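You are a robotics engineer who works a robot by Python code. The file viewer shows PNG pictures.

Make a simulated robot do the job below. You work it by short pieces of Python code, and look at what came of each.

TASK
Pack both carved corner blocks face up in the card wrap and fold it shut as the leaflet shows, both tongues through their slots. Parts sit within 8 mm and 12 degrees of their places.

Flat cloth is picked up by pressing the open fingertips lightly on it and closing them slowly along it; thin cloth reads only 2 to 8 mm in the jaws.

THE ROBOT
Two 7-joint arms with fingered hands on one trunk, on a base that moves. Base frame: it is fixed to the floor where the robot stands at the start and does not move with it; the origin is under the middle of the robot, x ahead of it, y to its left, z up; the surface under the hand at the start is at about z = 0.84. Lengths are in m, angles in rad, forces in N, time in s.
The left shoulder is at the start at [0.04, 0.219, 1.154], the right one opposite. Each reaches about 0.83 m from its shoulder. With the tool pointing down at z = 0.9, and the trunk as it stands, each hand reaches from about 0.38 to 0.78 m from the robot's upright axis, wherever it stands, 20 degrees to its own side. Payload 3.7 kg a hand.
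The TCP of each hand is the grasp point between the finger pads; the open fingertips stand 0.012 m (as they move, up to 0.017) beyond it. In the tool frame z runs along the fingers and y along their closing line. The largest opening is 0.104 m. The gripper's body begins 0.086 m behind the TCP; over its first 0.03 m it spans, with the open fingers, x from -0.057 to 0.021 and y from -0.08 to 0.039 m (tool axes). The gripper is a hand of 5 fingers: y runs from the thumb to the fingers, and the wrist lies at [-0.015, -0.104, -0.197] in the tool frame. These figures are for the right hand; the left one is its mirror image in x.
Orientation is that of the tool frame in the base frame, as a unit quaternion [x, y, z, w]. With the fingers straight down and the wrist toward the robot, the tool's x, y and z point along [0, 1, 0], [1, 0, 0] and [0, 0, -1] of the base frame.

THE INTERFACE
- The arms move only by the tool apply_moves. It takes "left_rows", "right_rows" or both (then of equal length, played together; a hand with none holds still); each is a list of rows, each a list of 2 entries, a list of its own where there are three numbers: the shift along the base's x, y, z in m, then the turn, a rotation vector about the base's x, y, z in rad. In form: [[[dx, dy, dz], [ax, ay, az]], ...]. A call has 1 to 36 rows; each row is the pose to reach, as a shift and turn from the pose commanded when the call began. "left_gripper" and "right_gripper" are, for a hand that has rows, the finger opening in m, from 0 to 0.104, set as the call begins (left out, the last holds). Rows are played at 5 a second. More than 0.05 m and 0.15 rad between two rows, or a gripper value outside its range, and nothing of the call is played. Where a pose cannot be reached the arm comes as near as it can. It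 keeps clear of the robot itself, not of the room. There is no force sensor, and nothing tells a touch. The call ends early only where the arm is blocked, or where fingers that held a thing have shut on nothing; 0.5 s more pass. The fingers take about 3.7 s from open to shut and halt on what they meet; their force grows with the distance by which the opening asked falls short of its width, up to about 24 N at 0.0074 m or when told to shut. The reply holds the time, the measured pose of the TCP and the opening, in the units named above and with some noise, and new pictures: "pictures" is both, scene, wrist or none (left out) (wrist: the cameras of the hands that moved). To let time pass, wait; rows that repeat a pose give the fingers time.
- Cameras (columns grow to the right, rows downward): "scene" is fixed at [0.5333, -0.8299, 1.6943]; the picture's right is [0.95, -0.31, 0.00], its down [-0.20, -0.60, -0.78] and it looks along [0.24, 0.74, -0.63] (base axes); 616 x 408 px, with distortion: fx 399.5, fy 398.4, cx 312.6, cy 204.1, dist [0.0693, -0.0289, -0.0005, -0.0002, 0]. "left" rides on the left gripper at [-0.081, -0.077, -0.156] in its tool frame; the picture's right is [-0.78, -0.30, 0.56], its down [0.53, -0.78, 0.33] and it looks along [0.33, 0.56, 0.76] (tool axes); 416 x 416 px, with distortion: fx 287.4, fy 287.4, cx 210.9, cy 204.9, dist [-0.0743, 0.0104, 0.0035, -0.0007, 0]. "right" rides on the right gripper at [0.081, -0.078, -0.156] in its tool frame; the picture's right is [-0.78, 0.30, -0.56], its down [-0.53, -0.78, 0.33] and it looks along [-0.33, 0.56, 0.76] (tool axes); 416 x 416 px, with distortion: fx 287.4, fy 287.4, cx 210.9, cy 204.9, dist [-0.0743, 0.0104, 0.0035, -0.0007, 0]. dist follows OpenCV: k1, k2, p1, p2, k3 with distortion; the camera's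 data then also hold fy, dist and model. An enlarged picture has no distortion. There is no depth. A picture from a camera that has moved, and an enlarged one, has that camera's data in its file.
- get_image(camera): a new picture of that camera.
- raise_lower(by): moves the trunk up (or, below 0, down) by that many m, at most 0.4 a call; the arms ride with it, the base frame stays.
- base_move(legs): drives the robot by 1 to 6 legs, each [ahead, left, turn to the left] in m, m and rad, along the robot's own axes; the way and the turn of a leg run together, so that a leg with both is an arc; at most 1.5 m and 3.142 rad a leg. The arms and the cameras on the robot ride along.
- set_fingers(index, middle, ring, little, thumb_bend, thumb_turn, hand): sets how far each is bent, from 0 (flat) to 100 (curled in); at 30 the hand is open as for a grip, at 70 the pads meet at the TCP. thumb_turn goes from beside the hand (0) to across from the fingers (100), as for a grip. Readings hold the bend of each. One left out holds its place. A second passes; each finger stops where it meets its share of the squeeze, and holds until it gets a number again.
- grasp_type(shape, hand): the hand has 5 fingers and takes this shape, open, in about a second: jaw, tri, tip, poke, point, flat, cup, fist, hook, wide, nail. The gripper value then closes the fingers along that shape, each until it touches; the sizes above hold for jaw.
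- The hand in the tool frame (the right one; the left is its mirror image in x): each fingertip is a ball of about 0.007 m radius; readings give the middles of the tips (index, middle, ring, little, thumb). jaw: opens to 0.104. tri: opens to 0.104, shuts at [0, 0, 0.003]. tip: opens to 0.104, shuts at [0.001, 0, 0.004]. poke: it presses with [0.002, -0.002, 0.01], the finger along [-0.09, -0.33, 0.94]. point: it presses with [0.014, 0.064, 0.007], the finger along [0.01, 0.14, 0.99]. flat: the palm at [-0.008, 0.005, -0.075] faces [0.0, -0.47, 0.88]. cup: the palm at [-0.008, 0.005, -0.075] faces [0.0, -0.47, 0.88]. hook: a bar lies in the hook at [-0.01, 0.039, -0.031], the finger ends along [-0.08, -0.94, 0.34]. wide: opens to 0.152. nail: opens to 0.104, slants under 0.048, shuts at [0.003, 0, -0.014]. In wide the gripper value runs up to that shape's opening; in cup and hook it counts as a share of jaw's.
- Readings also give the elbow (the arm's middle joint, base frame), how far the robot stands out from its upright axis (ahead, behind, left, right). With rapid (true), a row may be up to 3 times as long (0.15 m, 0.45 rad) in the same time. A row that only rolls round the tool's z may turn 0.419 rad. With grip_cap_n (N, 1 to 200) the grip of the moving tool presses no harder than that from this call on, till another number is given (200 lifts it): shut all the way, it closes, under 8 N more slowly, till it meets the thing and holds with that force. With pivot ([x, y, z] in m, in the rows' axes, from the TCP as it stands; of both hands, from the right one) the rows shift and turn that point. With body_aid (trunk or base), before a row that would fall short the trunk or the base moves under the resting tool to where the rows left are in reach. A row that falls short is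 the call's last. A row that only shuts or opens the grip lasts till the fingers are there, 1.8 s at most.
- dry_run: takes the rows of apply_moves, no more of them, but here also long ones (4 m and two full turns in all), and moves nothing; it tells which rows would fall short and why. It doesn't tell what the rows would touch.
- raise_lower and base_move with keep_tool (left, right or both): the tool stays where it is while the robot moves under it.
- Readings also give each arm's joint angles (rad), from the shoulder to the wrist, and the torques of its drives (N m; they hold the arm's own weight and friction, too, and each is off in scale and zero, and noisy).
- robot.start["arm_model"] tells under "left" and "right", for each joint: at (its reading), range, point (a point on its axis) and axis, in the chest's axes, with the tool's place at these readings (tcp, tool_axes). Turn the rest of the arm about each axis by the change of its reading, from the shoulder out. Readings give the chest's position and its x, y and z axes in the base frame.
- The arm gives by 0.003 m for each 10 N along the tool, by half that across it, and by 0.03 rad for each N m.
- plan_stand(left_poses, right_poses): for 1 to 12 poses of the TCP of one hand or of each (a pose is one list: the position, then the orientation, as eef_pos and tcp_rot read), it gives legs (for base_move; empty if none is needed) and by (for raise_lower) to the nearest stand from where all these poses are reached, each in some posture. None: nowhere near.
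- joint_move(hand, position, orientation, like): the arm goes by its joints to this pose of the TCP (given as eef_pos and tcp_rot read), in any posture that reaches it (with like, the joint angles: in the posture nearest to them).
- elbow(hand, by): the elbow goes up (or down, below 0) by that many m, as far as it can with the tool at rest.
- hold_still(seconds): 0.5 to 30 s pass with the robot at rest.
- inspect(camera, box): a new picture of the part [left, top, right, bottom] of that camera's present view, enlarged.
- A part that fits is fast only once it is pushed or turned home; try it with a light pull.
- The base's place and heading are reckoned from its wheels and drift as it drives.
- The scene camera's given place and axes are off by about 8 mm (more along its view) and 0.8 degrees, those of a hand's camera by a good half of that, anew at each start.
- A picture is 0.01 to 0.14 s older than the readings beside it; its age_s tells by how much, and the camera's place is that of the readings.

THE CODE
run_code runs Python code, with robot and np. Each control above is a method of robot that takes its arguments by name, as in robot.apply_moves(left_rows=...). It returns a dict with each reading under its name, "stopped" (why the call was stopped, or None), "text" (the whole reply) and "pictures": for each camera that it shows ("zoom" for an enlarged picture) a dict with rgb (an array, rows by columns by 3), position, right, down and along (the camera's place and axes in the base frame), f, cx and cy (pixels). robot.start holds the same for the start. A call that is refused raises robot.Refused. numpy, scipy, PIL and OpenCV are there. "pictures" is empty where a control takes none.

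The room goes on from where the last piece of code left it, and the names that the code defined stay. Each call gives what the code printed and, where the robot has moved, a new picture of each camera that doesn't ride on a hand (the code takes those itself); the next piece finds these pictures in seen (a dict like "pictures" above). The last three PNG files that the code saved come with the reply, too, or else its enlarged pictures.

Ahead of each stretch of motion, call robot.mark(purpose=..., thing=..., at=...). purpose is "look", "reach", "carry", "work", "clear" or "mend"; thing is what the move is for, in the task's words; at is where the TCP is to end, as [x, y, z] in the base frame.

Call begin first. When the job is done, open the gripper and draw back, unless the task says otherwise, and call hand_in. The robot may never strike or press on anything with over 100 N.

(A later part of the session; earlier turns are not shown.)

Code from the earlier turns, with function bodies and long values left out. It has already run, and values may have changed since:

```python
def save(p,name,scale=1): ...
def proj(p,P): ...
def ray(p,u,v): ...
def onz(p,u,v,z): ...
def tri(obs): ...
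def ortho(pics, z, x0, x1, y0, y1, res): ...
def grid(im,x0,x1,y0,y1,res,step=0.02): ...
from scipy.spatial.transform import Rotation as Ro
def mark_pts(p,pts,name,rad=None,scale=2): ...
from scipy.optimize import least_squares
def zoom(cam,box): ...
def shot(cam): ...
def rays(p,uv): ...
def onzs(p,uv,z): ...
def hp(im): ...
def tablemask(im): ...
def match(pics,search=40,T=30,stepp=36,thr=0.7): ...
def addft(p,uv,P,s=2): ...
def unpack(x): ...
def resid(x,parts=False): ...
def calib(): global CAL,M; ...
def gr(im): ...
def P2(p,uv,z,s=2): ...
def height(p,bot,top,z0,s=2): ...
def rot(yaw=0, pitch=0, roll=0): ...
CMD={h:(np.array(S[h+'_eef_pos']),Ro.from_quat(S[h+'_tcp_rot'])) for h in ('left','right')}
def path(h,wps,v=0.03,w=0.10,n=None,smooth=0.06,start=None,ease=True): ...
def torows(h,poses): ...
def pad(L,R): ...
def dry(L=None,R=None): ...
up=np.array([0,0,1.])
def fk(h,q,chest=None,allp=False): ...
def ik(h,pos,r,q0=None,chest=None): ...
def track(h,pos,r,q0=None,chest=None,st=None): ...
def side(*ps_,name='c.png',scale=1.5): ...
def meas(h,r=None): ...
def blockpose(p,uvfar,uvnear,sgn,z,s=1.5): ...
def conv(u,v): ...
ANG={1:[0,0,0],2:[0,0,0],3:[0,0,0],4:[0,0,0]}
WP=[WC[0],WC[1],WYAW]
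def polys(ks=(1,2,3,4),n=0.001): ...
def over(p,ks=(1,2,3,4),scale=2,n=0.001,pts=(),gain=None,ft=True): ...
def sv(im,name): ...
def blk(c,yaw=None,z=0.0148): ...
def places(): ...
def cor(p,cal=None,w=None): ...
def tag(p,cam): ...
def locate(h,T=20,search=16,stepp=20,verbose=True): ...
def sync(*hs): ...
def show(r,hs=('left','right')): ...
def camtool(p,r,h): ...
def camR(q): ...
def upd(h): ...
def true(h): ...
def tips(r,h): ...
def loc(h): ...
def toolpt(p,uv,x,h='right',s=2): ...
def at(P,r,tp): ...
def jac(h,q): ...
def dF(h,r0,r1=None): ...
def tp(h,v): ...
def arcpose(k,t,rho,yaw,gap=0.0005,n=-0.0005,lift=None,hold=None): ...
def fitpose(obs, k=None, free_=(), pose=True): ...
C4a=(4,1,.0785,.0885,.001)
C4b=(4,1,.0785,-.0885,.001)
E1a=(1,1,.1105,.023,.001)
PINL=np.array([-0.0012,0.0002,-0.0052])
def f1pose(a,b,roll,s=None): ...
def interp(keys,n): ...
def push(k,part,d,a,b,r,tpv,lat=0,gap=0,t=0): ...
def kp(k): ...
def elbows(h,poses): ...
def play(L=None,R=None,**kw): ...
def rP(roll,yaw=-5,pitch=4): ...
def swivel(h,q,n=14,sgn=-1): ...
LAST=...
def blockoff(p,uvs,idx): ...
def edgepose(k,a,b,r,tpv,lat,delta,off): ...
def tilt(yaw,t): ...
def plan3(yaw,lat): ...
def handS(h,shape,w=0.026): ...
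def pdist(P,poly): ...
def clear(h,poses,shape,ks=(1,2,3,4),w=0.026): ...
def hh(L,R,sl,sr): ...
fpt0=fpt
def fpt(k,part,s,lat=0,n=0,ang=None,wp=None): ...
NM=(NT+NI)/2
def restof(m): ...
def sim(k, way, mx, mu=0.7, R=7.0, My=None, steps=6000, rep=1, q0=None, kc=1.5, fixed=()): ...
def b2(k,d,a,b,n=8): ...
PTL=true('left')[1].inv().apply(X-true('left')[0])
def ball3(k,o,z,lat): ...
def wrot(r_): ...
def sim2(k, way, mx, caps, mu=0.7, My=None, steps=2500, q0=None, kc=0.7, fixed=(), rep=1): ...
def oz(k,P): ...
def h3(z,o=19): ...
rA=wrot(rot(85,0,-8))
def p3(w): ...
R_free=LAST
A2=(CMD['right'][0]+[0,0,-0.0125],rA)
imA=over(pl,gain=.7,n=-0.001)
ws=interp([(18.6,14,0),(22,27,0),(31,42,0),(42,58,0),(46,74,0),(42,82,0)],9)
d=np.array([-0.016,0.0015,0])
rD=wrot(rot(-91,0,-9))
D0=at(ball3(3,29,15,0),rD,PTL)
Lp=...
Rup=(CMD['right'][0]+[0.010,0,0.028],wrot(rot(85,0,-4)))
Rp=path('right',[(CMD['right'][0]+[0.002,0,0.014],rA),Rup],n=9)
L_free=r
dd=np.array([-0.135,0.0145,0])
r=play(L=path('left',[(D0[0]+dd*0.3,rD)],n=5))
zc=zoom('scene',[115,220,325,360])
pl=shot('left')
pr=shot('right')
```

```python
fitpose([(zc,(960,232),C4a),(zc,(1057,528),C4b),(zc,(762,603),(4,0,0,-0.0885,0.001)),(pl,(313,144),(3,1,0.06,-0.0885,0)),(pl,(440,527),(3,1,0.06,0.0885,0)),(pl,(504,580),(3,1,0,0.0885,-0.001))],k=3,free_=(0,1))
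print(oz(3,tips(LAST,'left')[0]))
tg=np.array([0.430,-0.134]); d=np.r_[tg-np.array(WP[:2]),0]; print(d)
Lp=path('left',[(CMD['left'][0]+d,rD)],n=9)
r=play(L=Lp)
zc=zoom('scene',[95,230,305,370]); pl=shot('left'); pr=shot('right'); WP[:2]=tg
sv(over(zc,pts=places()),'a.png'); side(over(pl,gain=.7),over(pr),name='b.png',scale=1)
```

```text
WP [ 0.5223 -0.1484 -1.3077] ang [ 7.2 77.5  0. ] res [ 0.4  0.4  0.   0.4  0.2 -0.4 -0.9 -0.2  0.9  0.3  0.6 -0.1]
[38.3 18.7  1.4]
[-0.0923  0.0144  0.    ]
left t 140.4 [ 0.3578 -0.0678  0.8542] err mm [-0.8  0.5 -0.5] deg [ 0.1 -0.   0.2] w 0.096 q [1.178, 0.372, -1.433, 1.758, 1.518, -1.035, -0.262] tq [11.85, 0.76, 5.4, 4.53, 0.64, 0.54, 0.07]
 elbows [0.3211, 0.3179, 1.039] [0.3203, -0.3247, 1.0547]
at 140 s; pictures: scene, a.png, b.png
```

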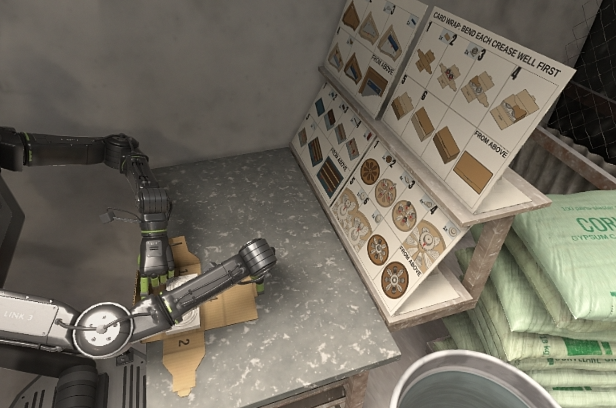

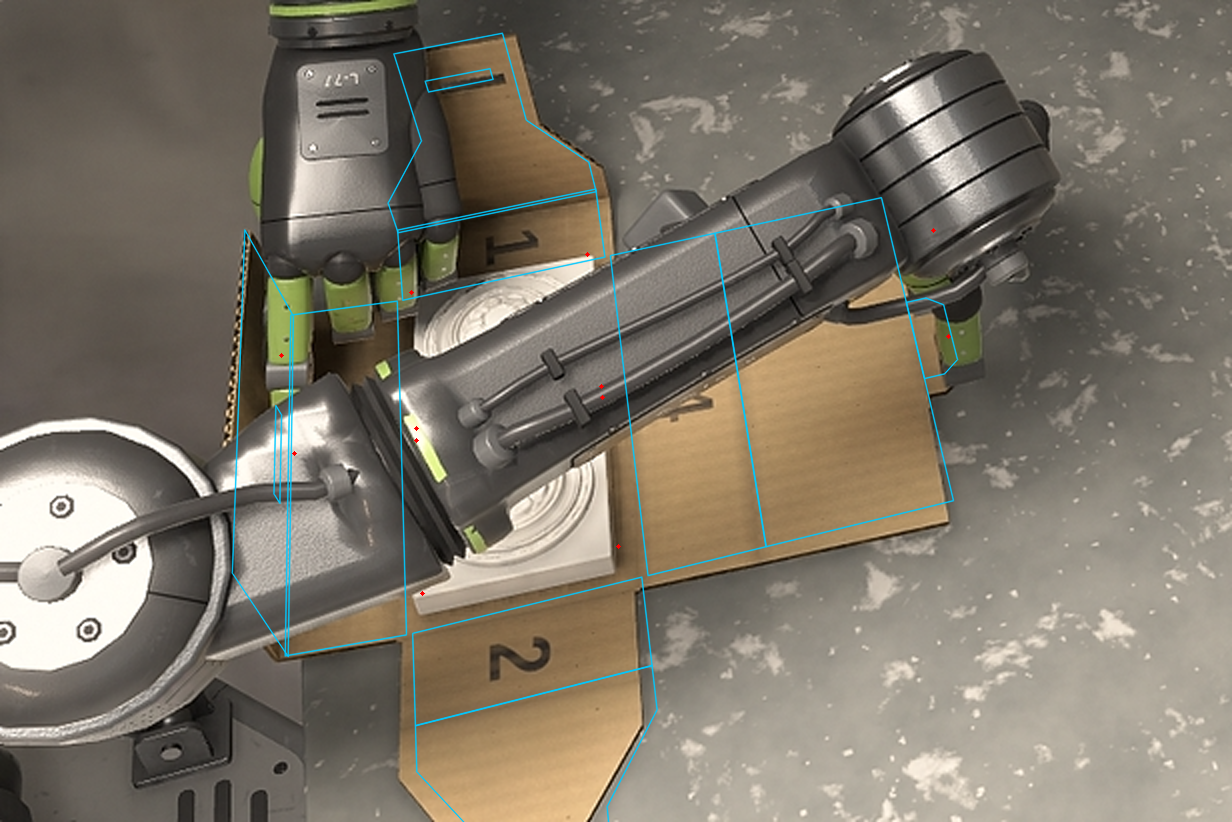

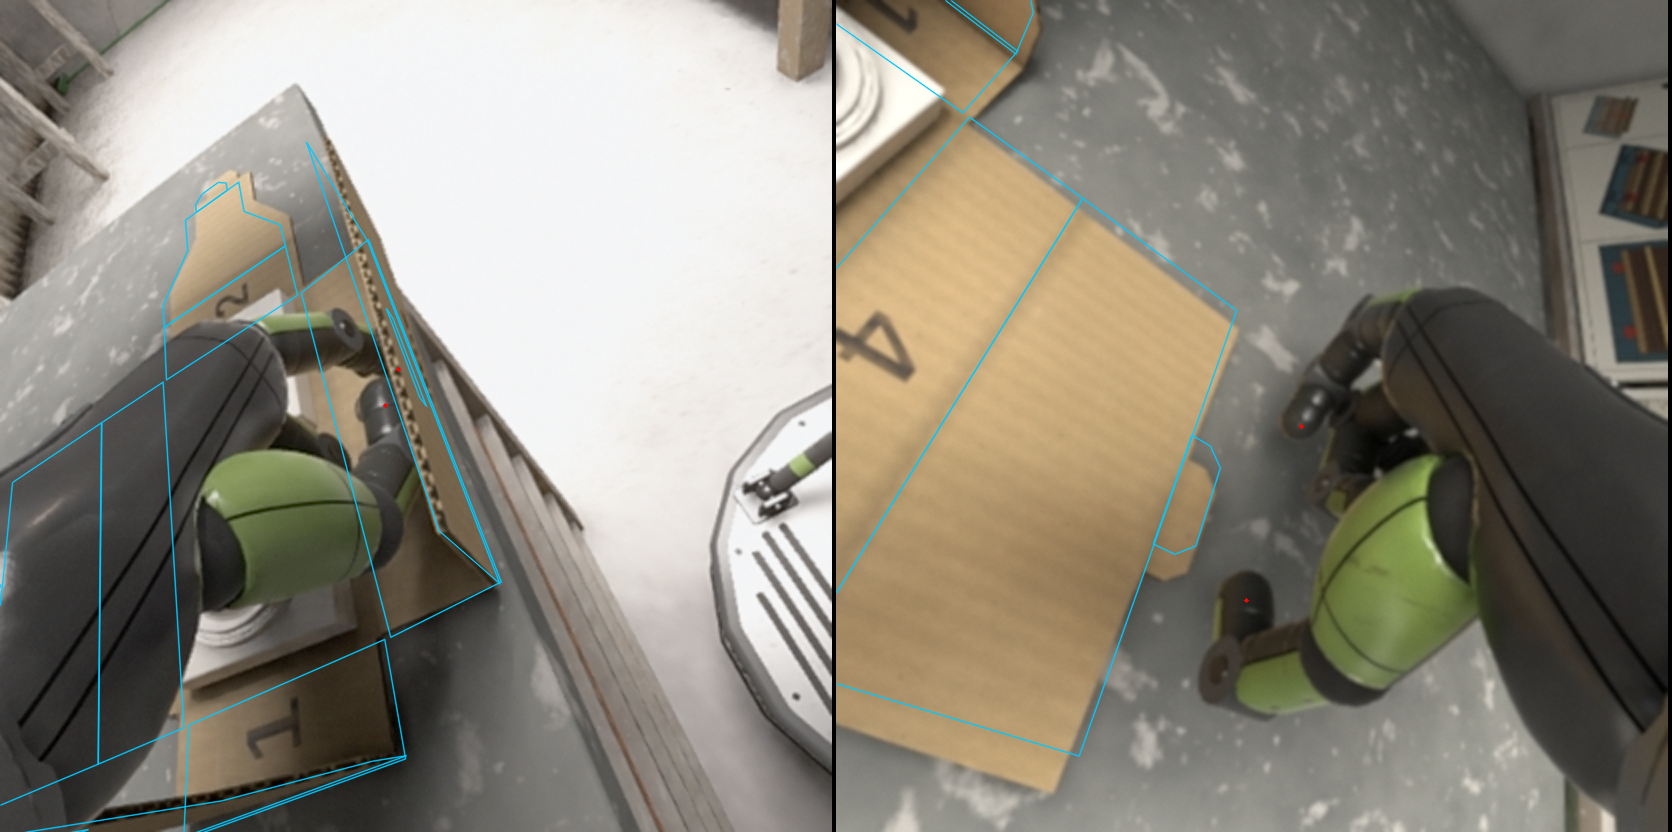

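```python
loc('right'); pr=shot('right')
fitpose([(pr,(1239-836,329),C4a),(pr,(1056-836,793),C4b),(zc,(948,521),C4b),(pr,(1186-836,573),(4,2,0.016,-0.0162,0.001)),(zc,(641,587),(4,0,0,-0.0885,0.001))])
sync('left','right')
PINR=PINL*[-1,1,1]
rLa=wrot(rot(-86,-6,0)); LA=at(ball3(3,20,5,0),rLa,PTL)
Lp=path('left',[at(ball3(3,24,16,0),rLa,PTL),at(ball3(3,20,13,0),rLa,PTL),LA],n=8,smooth=0.04)
rP=wrot(rot(90)); P1=at(fpt(4,2,0.0085,0,0.003),rP,NM)
Rp=path('right',[(P1[0]+[0,0,0.015],rP),P1],n=8)
print(P1[0],track('right',*P1)); ANG[3]=[0,89,0]; clear('left',Lp,'point',ks=(1,3))
robot.mark(purpose='reach',thing='tongue of flap 4',at=P1[0].tolist())
r=play(L=Lp,R=Rp); print(dF('left',L_free)); loc('right'); R_free=LAST
zc=zoom('scene',[95,230,305,370]); pl=shot('left'); pr=shot('right'); zr=zoom('right',[130,160,300,330])
sv(over(zc,pts=places()),'a.png'); side(over(pl,gain=.7),over(zr,gain=.7),name='b.png',scale=1)
print([oz(4,t) for t in tips(LAST,'right')[[0,4]]],oz(3,tips(LAST,'left')[0]), np.array(LAST['right_fingertips'])[[0,4]])
```

```text
right locate n 302 mm [ 3.3 -0.4  0.4] deg [-0.03 -0.17  0.01] med res 0.09
right t 140.4 [ 0.6198 -0.1478  0.8733] err mm [ 0.7 -0.1  0.3] deg [ 0.  -0.3 -0.1] w 0.0488 q [1.196, 0.389, -0.937, 0.838, 1.564, -1.361, -1.234] tq [12.72, -0.4, 2.82, 4.02, 0.72, 0.46, -0.03]
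 tips [[0.6206, -0.1174, 0.8867], [0.6143, -0.1782, 0.8874]]
WP [ 0.4306 -0.1367 -3.7218] ang None res [-0.6  0.8 -0.5 -0.9  0.9  0.2 -0.2 -0.2  0.  -0.2]
[ 0.6149 -0.1492  0.8382] (array([ 1.2 ,  0.29, -0.94,  0.59,  1.59, -1.39, -1.38]), np.float64(0.0), np.float64(0.0))
 clear 1 [3, 8, 13, 18, 23, 27, 20, 17]
 clear 3 [-6, -4, -2, 0, 0, 3, 2, 0]
 clear tab [9, 10, 10, 10, 10, 10, 3, 0]
left t 142.5 [ 0.3745 -0.07    0.855 ] err mm [-0.6 -0.1  1.9] deg [-0.1  0.2  0.1] w 0.0 q [1.246, 0.319, -1.487, 1.778, 1.346, -1.075, -0.145] tq [11.79, 0.95, 5.06, 3.82, -0.07, 0.64, 0.11]
right t 142.5 [ 0.6147 -0.1479  0.8395] err mm [-0.2  1.3  1.3] deg [-0.  -0.4 -0. ] w 0.0488 q [1.19, 0.312, -0.935, 0.649, 1.576, -1.393, -1.351] tq [12.39, 0.02, 2.14, 4.14, 0.72, 0.38, -0.02]
 elbows [0.3312, 0.3003, 1.0579] [0.3301, -0.3035, 1.053]
[-2.2  3.7  6.5]
right locate n 299 mm [ 3.  -0.5  0.1] deg [-0.04 -0.17  0.04] med res 0.1
right t 142.5 [ 0.6149 -0.149   0.8387] err mm [0.  0.2 0.5] deg [-0.1 -0.4 -0. ] w 0.0488 q [1.19, 0.312, -0.935, 0.649, 1.576, -1.393, -1.351] tq [12.39, 0.02, 2.14, 4.14, 0.72, 0.38, -0.02]
 tips [[0.6159, -0.1186, 0.852], [0.6111, -0.1795, 0.853]]
[array([136.2,  12.5,  30.1]), array([135.4,  13.4, -31. ])] [22.1  9.  -0.9] [[ 0.0009  0.0304 -0.0134]
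 [ 0.0017 -0.0307 -0.0143]]
at 142 s; pictures: scene, a.png, b.png
```

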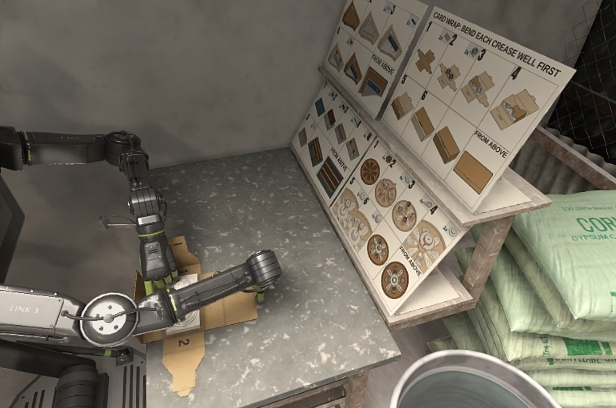

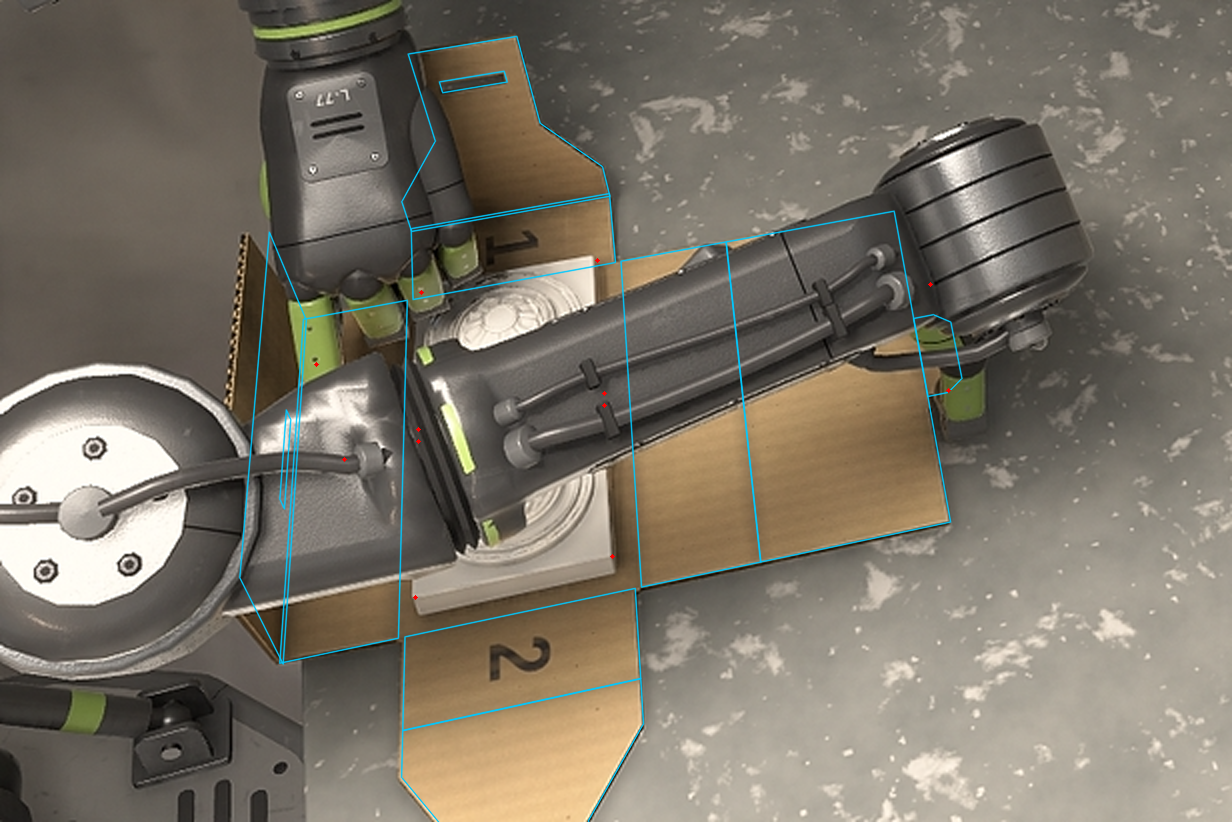

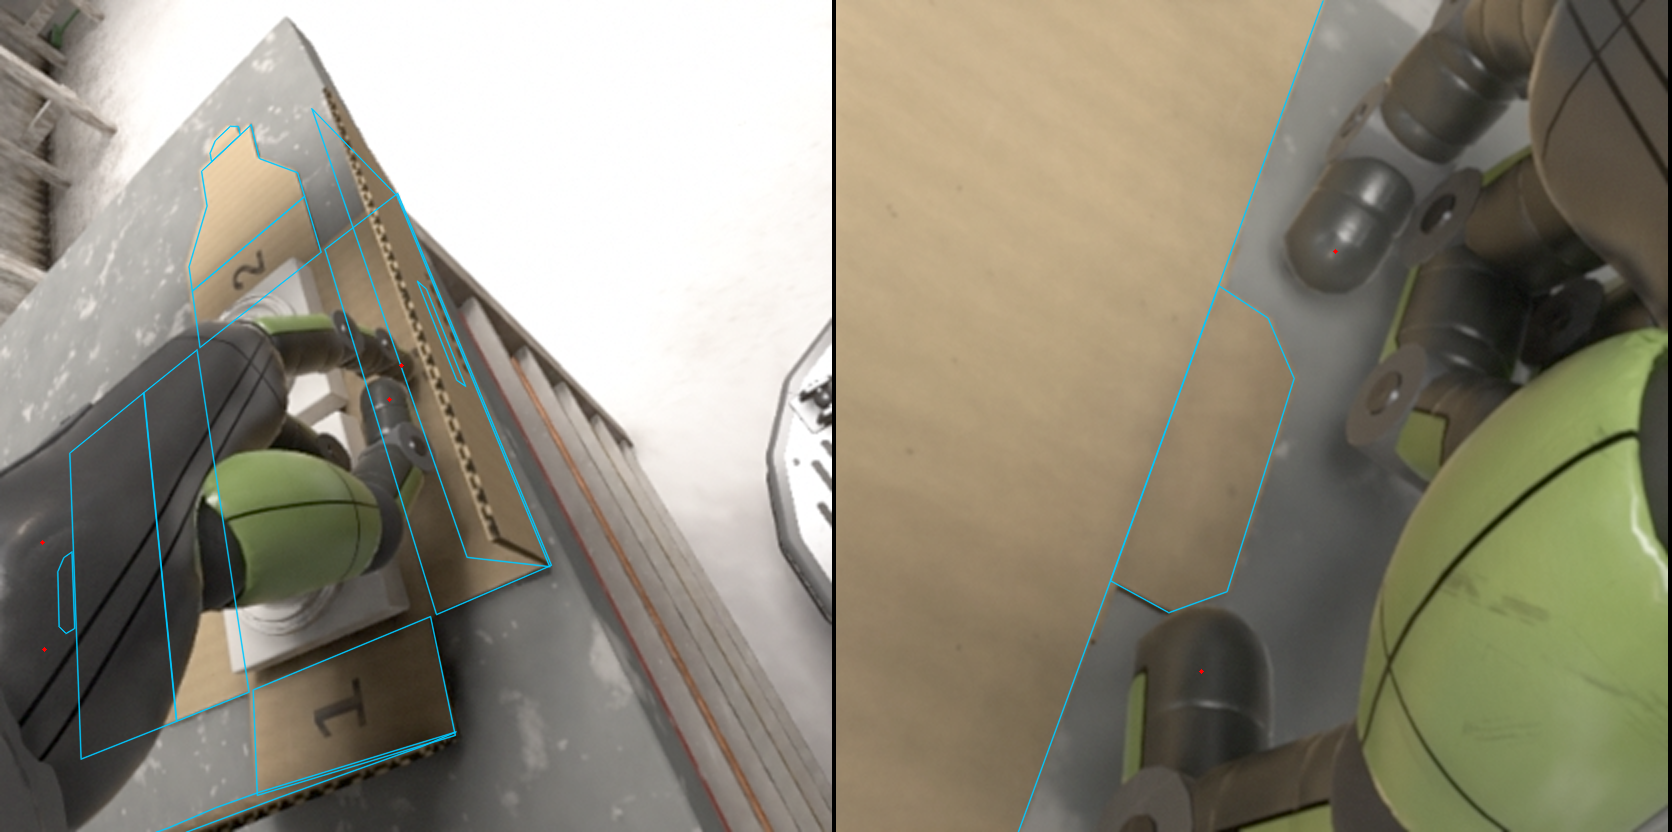

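```python
fitpose([(pl,(324,90),(3,1,0.06,-0.0885,0)),(pl,(493,540),(3,1,0.06,0.0885,0)),(pl,(551,566),(3,1,0,0.0885,-0.001)),(zc,(246,235),(3,1,0.06,0.0885,0))],k=3,free_=(0,1),pose=False)
z1=zoom('scene',[120,240,180,310]); z2=zoom('left',[140,130,290,300]); side(over(z1,ks=(),gain=.7),over(z2,ks=(),gain=.6),name='a.png',scale=1)
```

```text
WP [ 0.4306 -0.1367 -3.7218] ang [ 3.2 78.4  0. ] res [ 0.5 -0.   0.4  0.4  0.4 -0.7  0.4 -1.1]
at 142 s; pictures: none, as the robot has not moved
```

View /tmp/a.png

```text
The path /tmp/a.png does not exist. Please provide a valid path.
```

```python
import os; print(os.getcwd())
sv(over(z1,ks=(),gain=.7),'d.png'); sv(over(z2,ks=(),gain=.6),'e.png')
```

```text
/workdir/runs/start0
at 142 s; pictures: d.png, e.png
```

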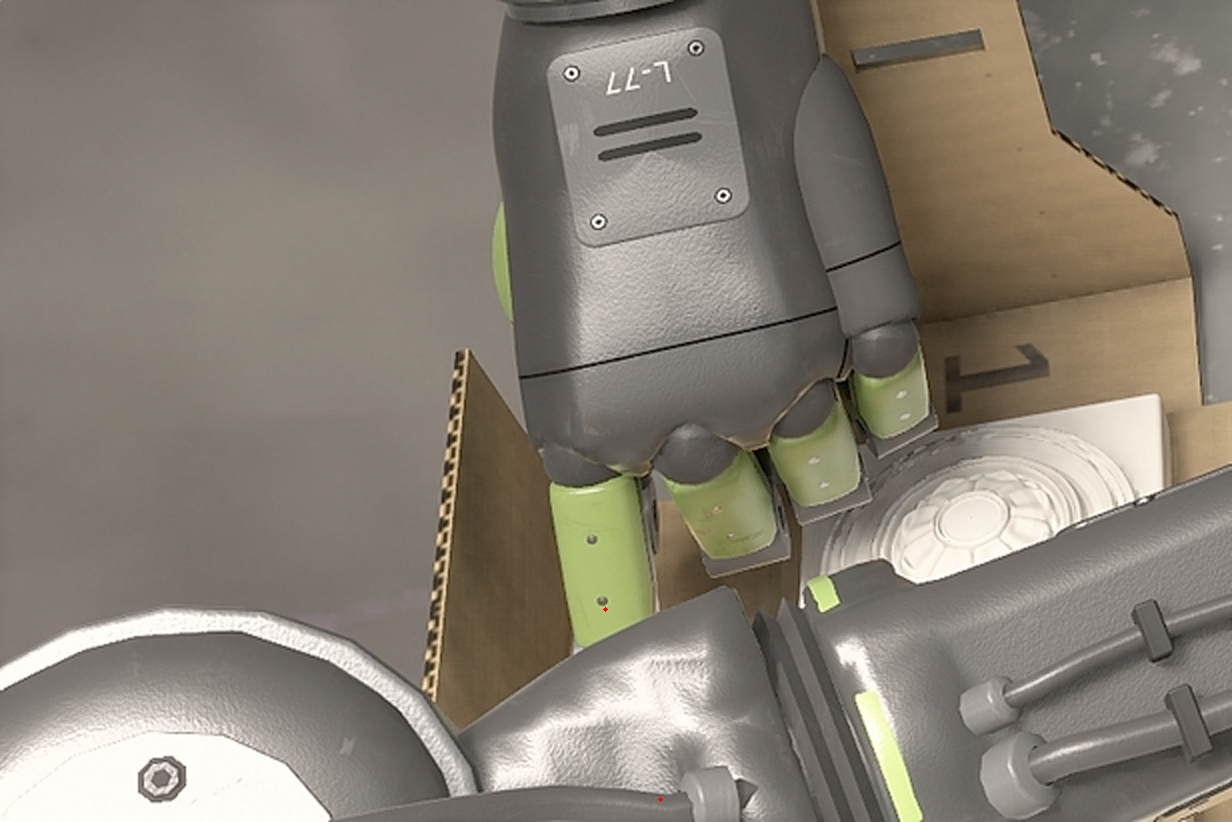

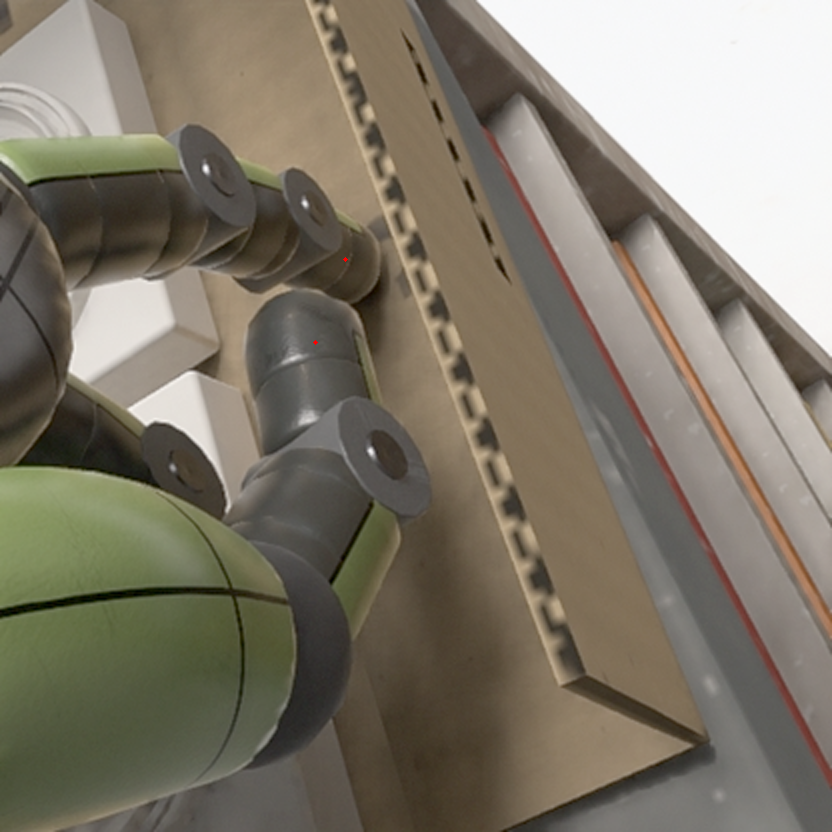

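```python
ANG[3]=[1,80,0]
ex=fpt(4,0,1,0,0,[0,0,0])-fpt(4,0,0,0,0,[0,0,0]); ey=np.cross(up,ex)
sync('right')
P2_=(CMD['right'][0]-0.0014*ex+[0,0,-0.007],rP)
r=play(R=path('right',[P2_],n=2)); print(dF('right',R_free))
r=play(R=[P2_],rg=0.0,grip_cap_n=8); print(r['text'][:300])
zr=zoom('right',[130,160,300,330]); sv(over(zr,gain=.7),'b.png')
print([oz(4,t) for t in tips(LAST,'right')[[0,4]]], np.array(LAST['right_fingertips'])[[0,4]])
```

```text
right t 143.4 [ 0.614  -0.1502  0.8326] err mm [ 0.5 -1.3  0.9] deg [-0.1 -0.6 -0. ] w 0.0486 q [1.18, 0.312, -0.934, 0.648, 1.573, -1.384, -1.356] tq [11.27, -1.25, 1.42, 3.08, 0.46, 0.06, -0.1]
 elbows [0.3312, 0.3003, 1.0579] [0.3284, -0.3022, 1.0467]
[ 1.  -0.3  2.6]
right t 144.7 [ 0.6143 -0.1496  0.8324] err mm [ 0.8 -0.7  0.7] deg [ 0.  -0.5 -0. ] w 0.0401 q [1.18, 0.311, -0.934, 0.648, 1.573, -1.384, -1.358] tq [11.43, -0.2, 1.6, 3.32, 0.45, 0.16, -0.09]
 elbows [0.3312, 0.3003, 1.0579] [0.3284, -0.3022, 1.0467]
t: 144.7
left_eef_pos: [0.3754, -0.0722, 0.856]
left_tcp_rot: [0.999, 0.002, -0.004, -0.05]
left_width: 0.0
left_shape: point
left_bend: [29.0, 100.0, 100.0, 100.0, 99.0, 87.0]
left_fingertips: [[-0.0138, 0.0617, -0.0001], [0.0087, -0.0067, -0.0576], [0.0247, -0.0094, -0.0626], [0.0368, -0.01, -0.06
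[array([134.6,   7.2,  25.3]), array([135.7,   8.3, -27.9])] [[ 0.0019  0.0263 -0.0144]
 [ 0.0008 -0.0269 -0.0155]]
at 145 s; pictures: scene, b.png
```

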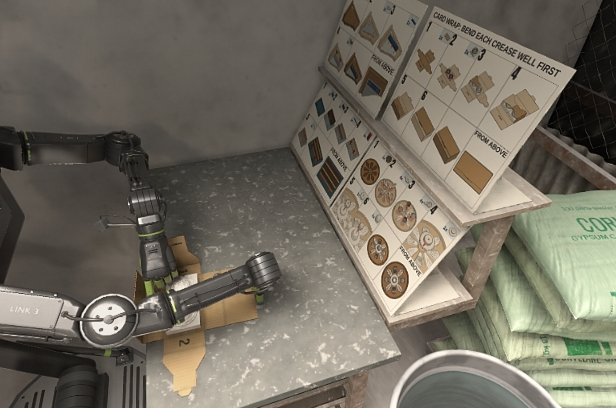

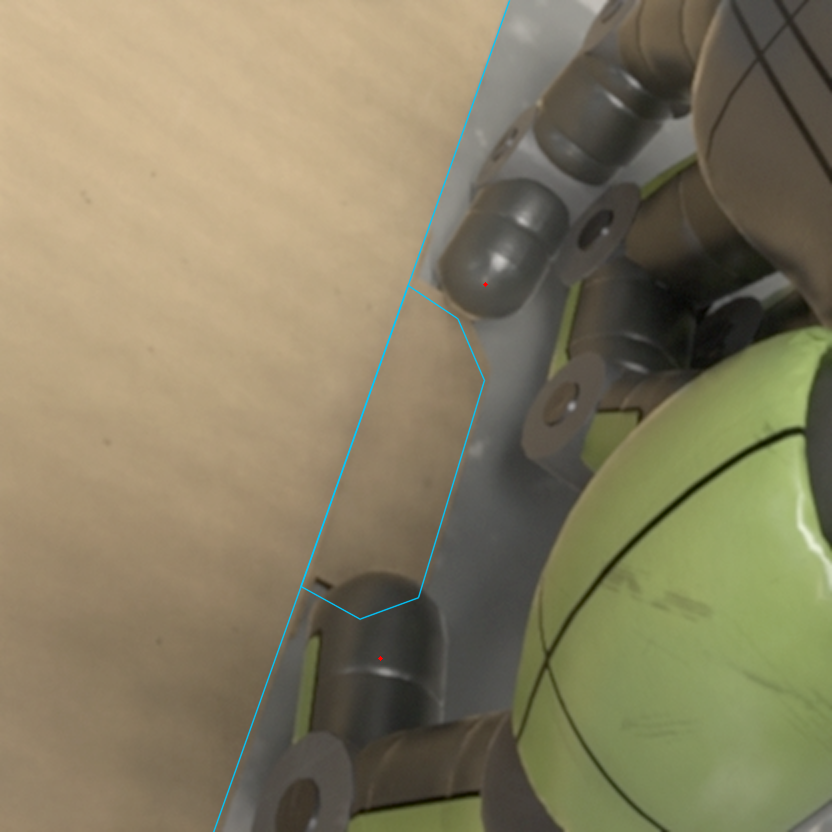

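```python
def lift4(a,b,ro): return at(fpt(4,2,0.0083,-0.0005,0,ang=[a,b,-0.5*(a+b-ro)]),wrot(rot(90,0,-ro)),PINR)
ks=interp([(0,0,0),(8,12,15),(11,35,32),(11,60,47)],12)
Rp=[lift4(*k) for k in ks]
hh([CMD['left']]*12,Rp,'point','nail'); clear('right',Rp,'nail',ks=(1,3),w=0.04); print(elbows('right',Rp)[0][-1],elbows('right',Rp)[1])
robot.mark(purpose='work',thing='flap 4 upper crease',at=Rp[-1][0].tolist())
r=play(R=Rp[:7]); print(dF('right',R_free),dF('left',L_free))
zc=zoom('scene',[95,230,305,370]); pl=shot('left'); pr=shot('right'); ANG[4]=[ks[6][0],ks[6][1],-5]
sv(over(zc,pts=places()),'a.png'); side(over(pl,gain=.7),over(pr,gain=.7),name='b.png',scale=1)
```

```text
hands [124, 118, 113, 108, 102, 96, 91, 87, 83, 80, 73, 62]
 clear 1 [135, 135, 134, 134, 133, 132, 127, 120, 114, 108, 102, 96]
 clear 3 [178, 173, 169, 161, 150, 139, 128, 116, 104, 92, 80, 67]
 clear tab [11, 20, 29, 37, 47, 55, 64, 71, 77, 82, 86, 89]
[ 0.2141 -0.4414  1.0083] [ 0.807   0.8198 -0.8455  1.8991  1.0162 -0.833  -0.9266]
right t 146.7 [ 0.5962 -0.1484  0.8975] err mm [ 0.3 -0.2 -1.1] deg [ 0.1 -0.3 -0.2] w 0.0367 q [1.011, 0.677, -0.93, 1.511, 1.361, -1.031, -1.07] tq [10.1, 1.18, 4.01, 3.91, 0.47, 0.96, 0.02]
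 elbows [0.3312, 0.3003, 1.0579] [0.2662, -0.4055, 1.0302]
[-2.8 -0.1  0.6] [-2.   3.1  4.9]
at 147 s; pictures: scene, a.png, b.png
```

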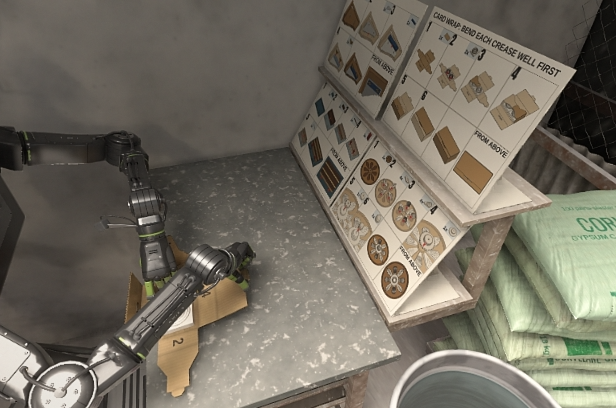

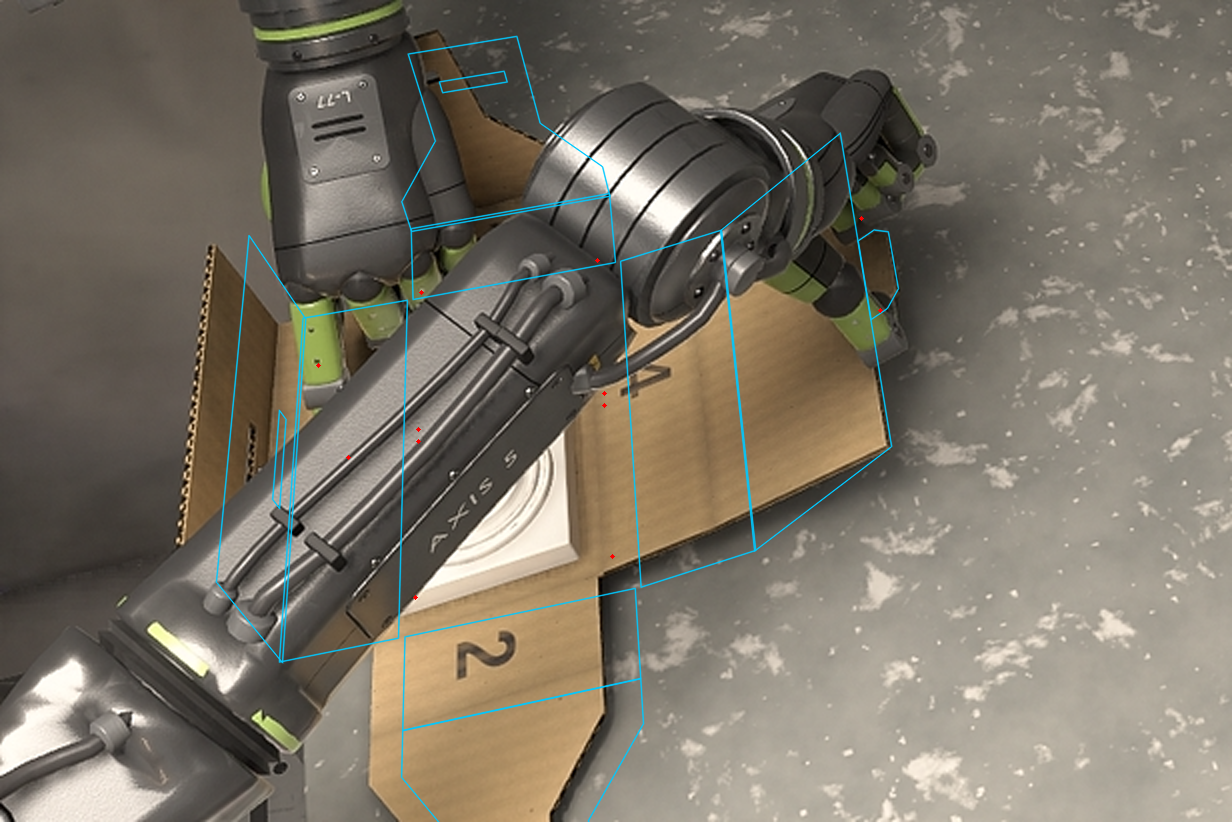

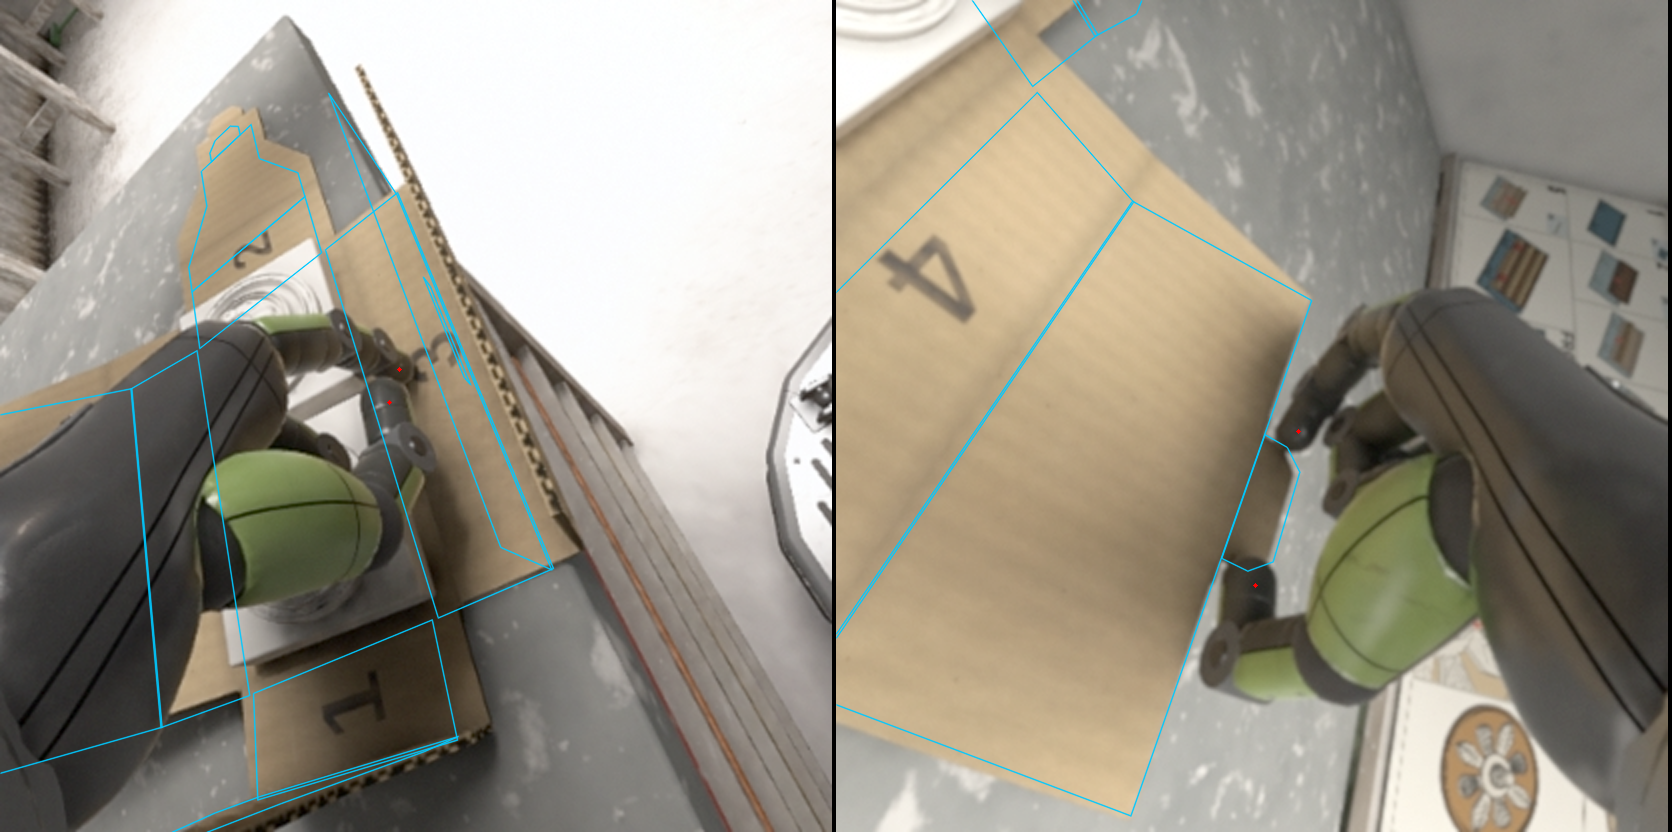

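```python
def ft3(k,part,s,lat,n,x):
    wp=list(x[:3]); an=list(x[4:7]) if k==4 else None; P=fpt0(k,part,s,lat,n,an,wp)
    o=fpt0(3,0,0,0,0,[0,0,0],wp); ax=fpt0(3,0,0,1,0,[0,0,0],wp)-o
    return o+Ro.from_rotvec(-ax*np.radians(x[3])).apply(P-o)
obs=[(zc,(886,446),C4b),(zc,(604,572),(4,0,0,-0.0885,0.001)),(zc,(372,640),(3,0,0,-0.0885,0.001)),(pr,(1308-836,297),C4a),(pr,(1129-836,812),C4b),(pr,(1040-836,36),(4,0,0,0.0885,0.001)),(pr,(1156-836,157),(4,1,0,0.0885,0.001)),(pr,(1290-836,468),(4,2,0.016,0.0162,0.001)),(pr,(1266-836,558),(4,2,0.016,-0.0162,0.001)),(zc,(438,31),E1a)]
def f(x): return np.concatenate([(proj(cor(p),ft3(*c,x))-((np.array(uv)+.5)/2-.5))/p['f']*((ft3(*c,x)-cor(p)['position'])@cor(p)['along'])*1000 for p,uv,c in obs])
s=least_squares(f,[0.42,-0.136,-3.7,12,5,5,20],x_scale=[.001,.001,.3,1,1,1,1]); XS=s.x; print(XS.round(3),s.fun.round(1))
print(ft3(4,0,0.035,0.075,0.001,XS), ball3(4,30,8,0.074))
zr=zoom('right',[130,160,300,330]); sv(over(zr,gain=.6,ks=()),'b.png')
```

```text
[ 0.42  -0.135 -3.611  9.095  6.268  7.233  0.636] [ 1.  -0.2 -0.2 -0.5 -1.2  1.1  0.6 -0.3 -0.2 -0.4  1.   0.5 -1.  -0.9  0.6  0.6 -0.4  0.1  0.5 -0. ]
[ 0.5039 -0.0656  0.8648] [ 0.5128 -0.0679  0.8476]
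at 147 s; pictures: b.png
```

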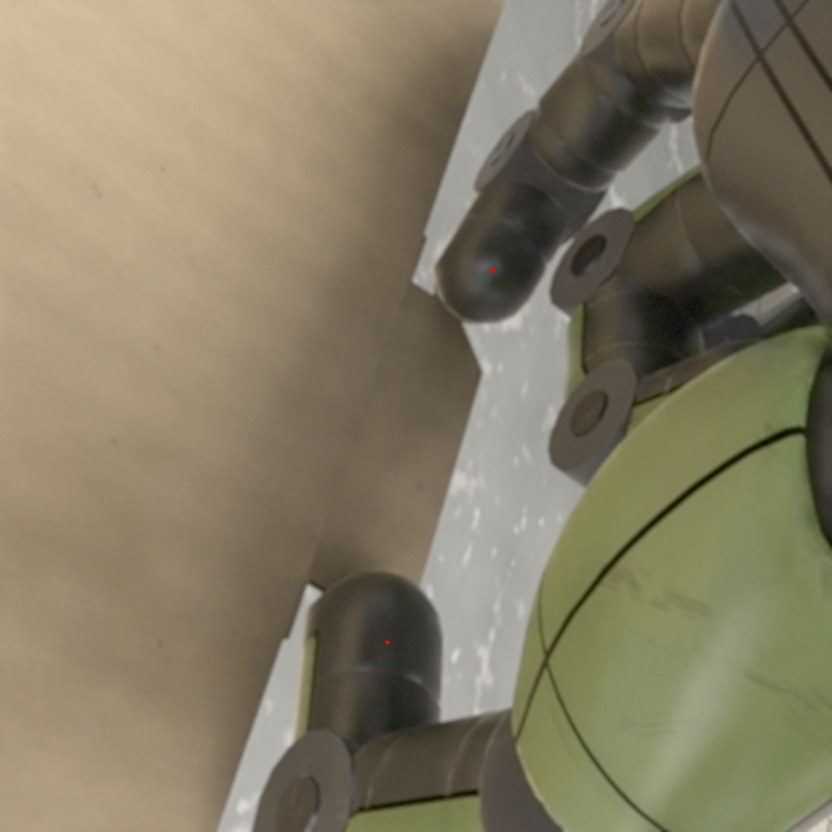

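```python
WP[:]=XS[:3].tolist(); ANG[4]=[15,7,0]
sync('left')
rL4=wrot(rot(-88,4,0))
def lw4(x,n): return at(ft3(4,0,0.031,0.072,n,x),rL4,PTL)
L1=lw4(XS,0.014)
c0=CMD['left']
Lp=path('left',[(c0[0]+[-0.002,0,0.03],c0[1]),(c0[0]+[0.03,0,0.055],c0[1]),(L1[0]+[-0.01,-0.04,0.028],rL4),(L1[0]+[0,0,0.012],rL4),L1],n=11,smooth=0.04)
clear('left',Lp,'point',ks=(1,3,4)); hh(Lp,[CMD['right']]*11,'point','nail')
XE=np.r_[XS[:3],0,0,48,-8]; XF=np.r_[XS[:3],0,0,63,-10]
cur=tp('right',PINR); off=cur-ft3(4,2,0.0095,0,0,XS); print(off)
Rq=[];Lq=[]
for i,k in enumerate(interp([np.r_[XS,28,0.012,0],np.r_[(XS+XE)/2,32,0.0065,0.002],np.r_[XE,38,0.0045,0.002],np.r_[XF,48,0.0045,0.001]],12)):
    Rq.append(at(ft3(4,2,0.0095-k[9],0,0,k)+off*[0,1,0],wrot(rot(90,0,-k[7])),PINR)); Lq.append(lw4(k,k[8]))
ANG[4]=[0,63,-10]; hh(Lq,Rq,'point','nail'); clear('left',Lq,'point',ks=(1,4)); clear('right',Rq,'nail',ks=(1,3),w=0.04)
print(np.array([p for p,_ in Rq]).round(4),CMD['right'][0]); print(elbows('left',Lp+Lq)[0][:,1].max())
```

```text
clear 1 [20, 36, 34, 25, 14, 4, 6, 21, 30, 28, 26]
 clear 3 [6, 23, 41, 58, 71, 87, 106, 120, 120, 117, 116]
 clear 4 [71, 85, 93, 87, 73, 62, 56, 49, 39, 28, 23]
 clear tab [7, 24, 42, 55, 57, 58, 59, 56, 47, 36, 31]
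 hands [88, 81, 73, 72, 55, 38, 28, 33, 50, 57, 57]
[-0.0003 -0.0016  0.0003]
 hands [56, 54, 53, 52, 51, 51, 51, 51, 52, 52, 52, 52]
 clear 1 [24, 23, 21, 20, 18, 17, 17, 16, 16, 16, 16, 16]
 clear 4 [14, 13, 12, 11, 8, 5, 1, -1, -1, -1, -1, -1]
 clear tab [25, 21, 17, 13, 9, 6, 2, 0, 0, 0, 0, 0]
 clear 1 [134, 132, 129, 127, 124, 121, 118, 115, 111, 108, 104, 101]
 clear 3 [132, 128, 123, 118, 113, 106, 100, 93, 86, 78, 71, 63]
 clear tab [63, 63, 63, 63, 63, 63, 63, 63, 66, 70, 73, 75]
[[ 0.5949 -0.1483  0.8979]
 [ 0.5929 -0.1482  0.8984]
 [ 0.5907 -0.1481  0.8988]
 [ 0.5882 -0.1479  0.899 ]
 [ 0.5859 -0.1477  0.8994]
 [ 0.5832 -0.1476  0.8995]
 [ 0.5803 -0.1474  0.8995]
 [ 0.5771 -0.1472  0.8994]
 [ 0.5733 -0.147   0.9033]
 [ 0.5691 -0.1467  0.9071]
 [ 0.5648 -0.1464  0.9105]
 [ 0.5602 -0.1461  0.9137]] [ 0.596  -0.1482  0.8986]
0.3206671732872272
at 147 s; pictures: none, as the robot has not moved
```

```python
Lp=path('left',[(c0[0]+[-0.002,0,0.032],c0[1]),(c0[0]+[0.03,0,0.062],c0[1]),(L1[0]+[-0.012,-0.047,0.036],rL4),(L1[0]+[0,0,0.010],rL4),lw4(XS,0.012)],n=10,smooth=0.04)
ANG[4]=[15,7,0]; clear('left',Lp,'point',ks=(1,)); hh(Lp,[CMD['right']]*10,'point','nail')
robot.mark(purpose='mend',thing='wall of flap 4',at=Lq[-1][0].tolist())
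r=play(L=Lp); L_free=r
robot.mark(purpose='work',thing='flap 4 upper crease',at=Rq[-1][0].tolist())
r=play(L=Lq[:8],R=Rq[:8]); print(dF('right',R_free),dF('left',L_free))
zc=zoom('scene',[95,230,305,370]); pl=shot('left'); pr=shot('right'); ANG[4]=[0,48,-8]
sv(over(zc,pts=places()),'a.png'); side(over(pl,gain=.7),over(pr,gain=.7),name='b.png',scale=1)
```

```text
clear 1 [21, 40, 33, 23, 12, 6, 19, 30, 28, 25]
 clear tab [8, 30, 52, 63, 65, 66, 63, 50, 36, 29]
 hands [87, 79, 71, 67, 44, 26, 28, 46, 56, 57]
left t 149.1 [ 0.5114 -0.0038  0.8716] err mm [ 0.5  1.8 -0.4] deg [0.1 0.1 0.1] w 0.0 q [1.213, 0.389, -1.276, 1.314, 1.724, -1.112, -0.841] tq [14.52, 1.73, 5.47, 4.29, 0.54, 0.43, 0.07]
 elbows [0.3254, 0.3227, 1.0546] [0.2632, -0.4076, 1.0279]
left t 151.1 [ 0.515  -0.0058  0.8443] err mm [-1.3  0.2  2.6] deg [-0.6  0.1 -0.2] w 0.0 q [1.162, 0.365, -1.272, 1.248, 1.723, -1.089, -0.918] tq [12.96, 1.7, 4.17, 3.13, -0.3, 0.71, 0.07]
right t 151.1 [ 0.578  -0.1486  0.8994] err mm [ 0.9 -1.4  0. ] deg [ 0.2 -0.6 -0.5] w 0.0364 q [0.915, 0.784, -0.941, 1.728, 1.196, -0.859, -0.991] tq [8.47, 0.4, 3.41, 4.52, 1.03, 0.86, 0.05]
 elbows [0.3211, 0.3141, 1.0379] [0.2324, -0.4313, 1.0193]
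[-1.  -2.   1.1] [-2.8  1.3  5.5]
at 151 s; pictures: scene, a.png, b.png
```

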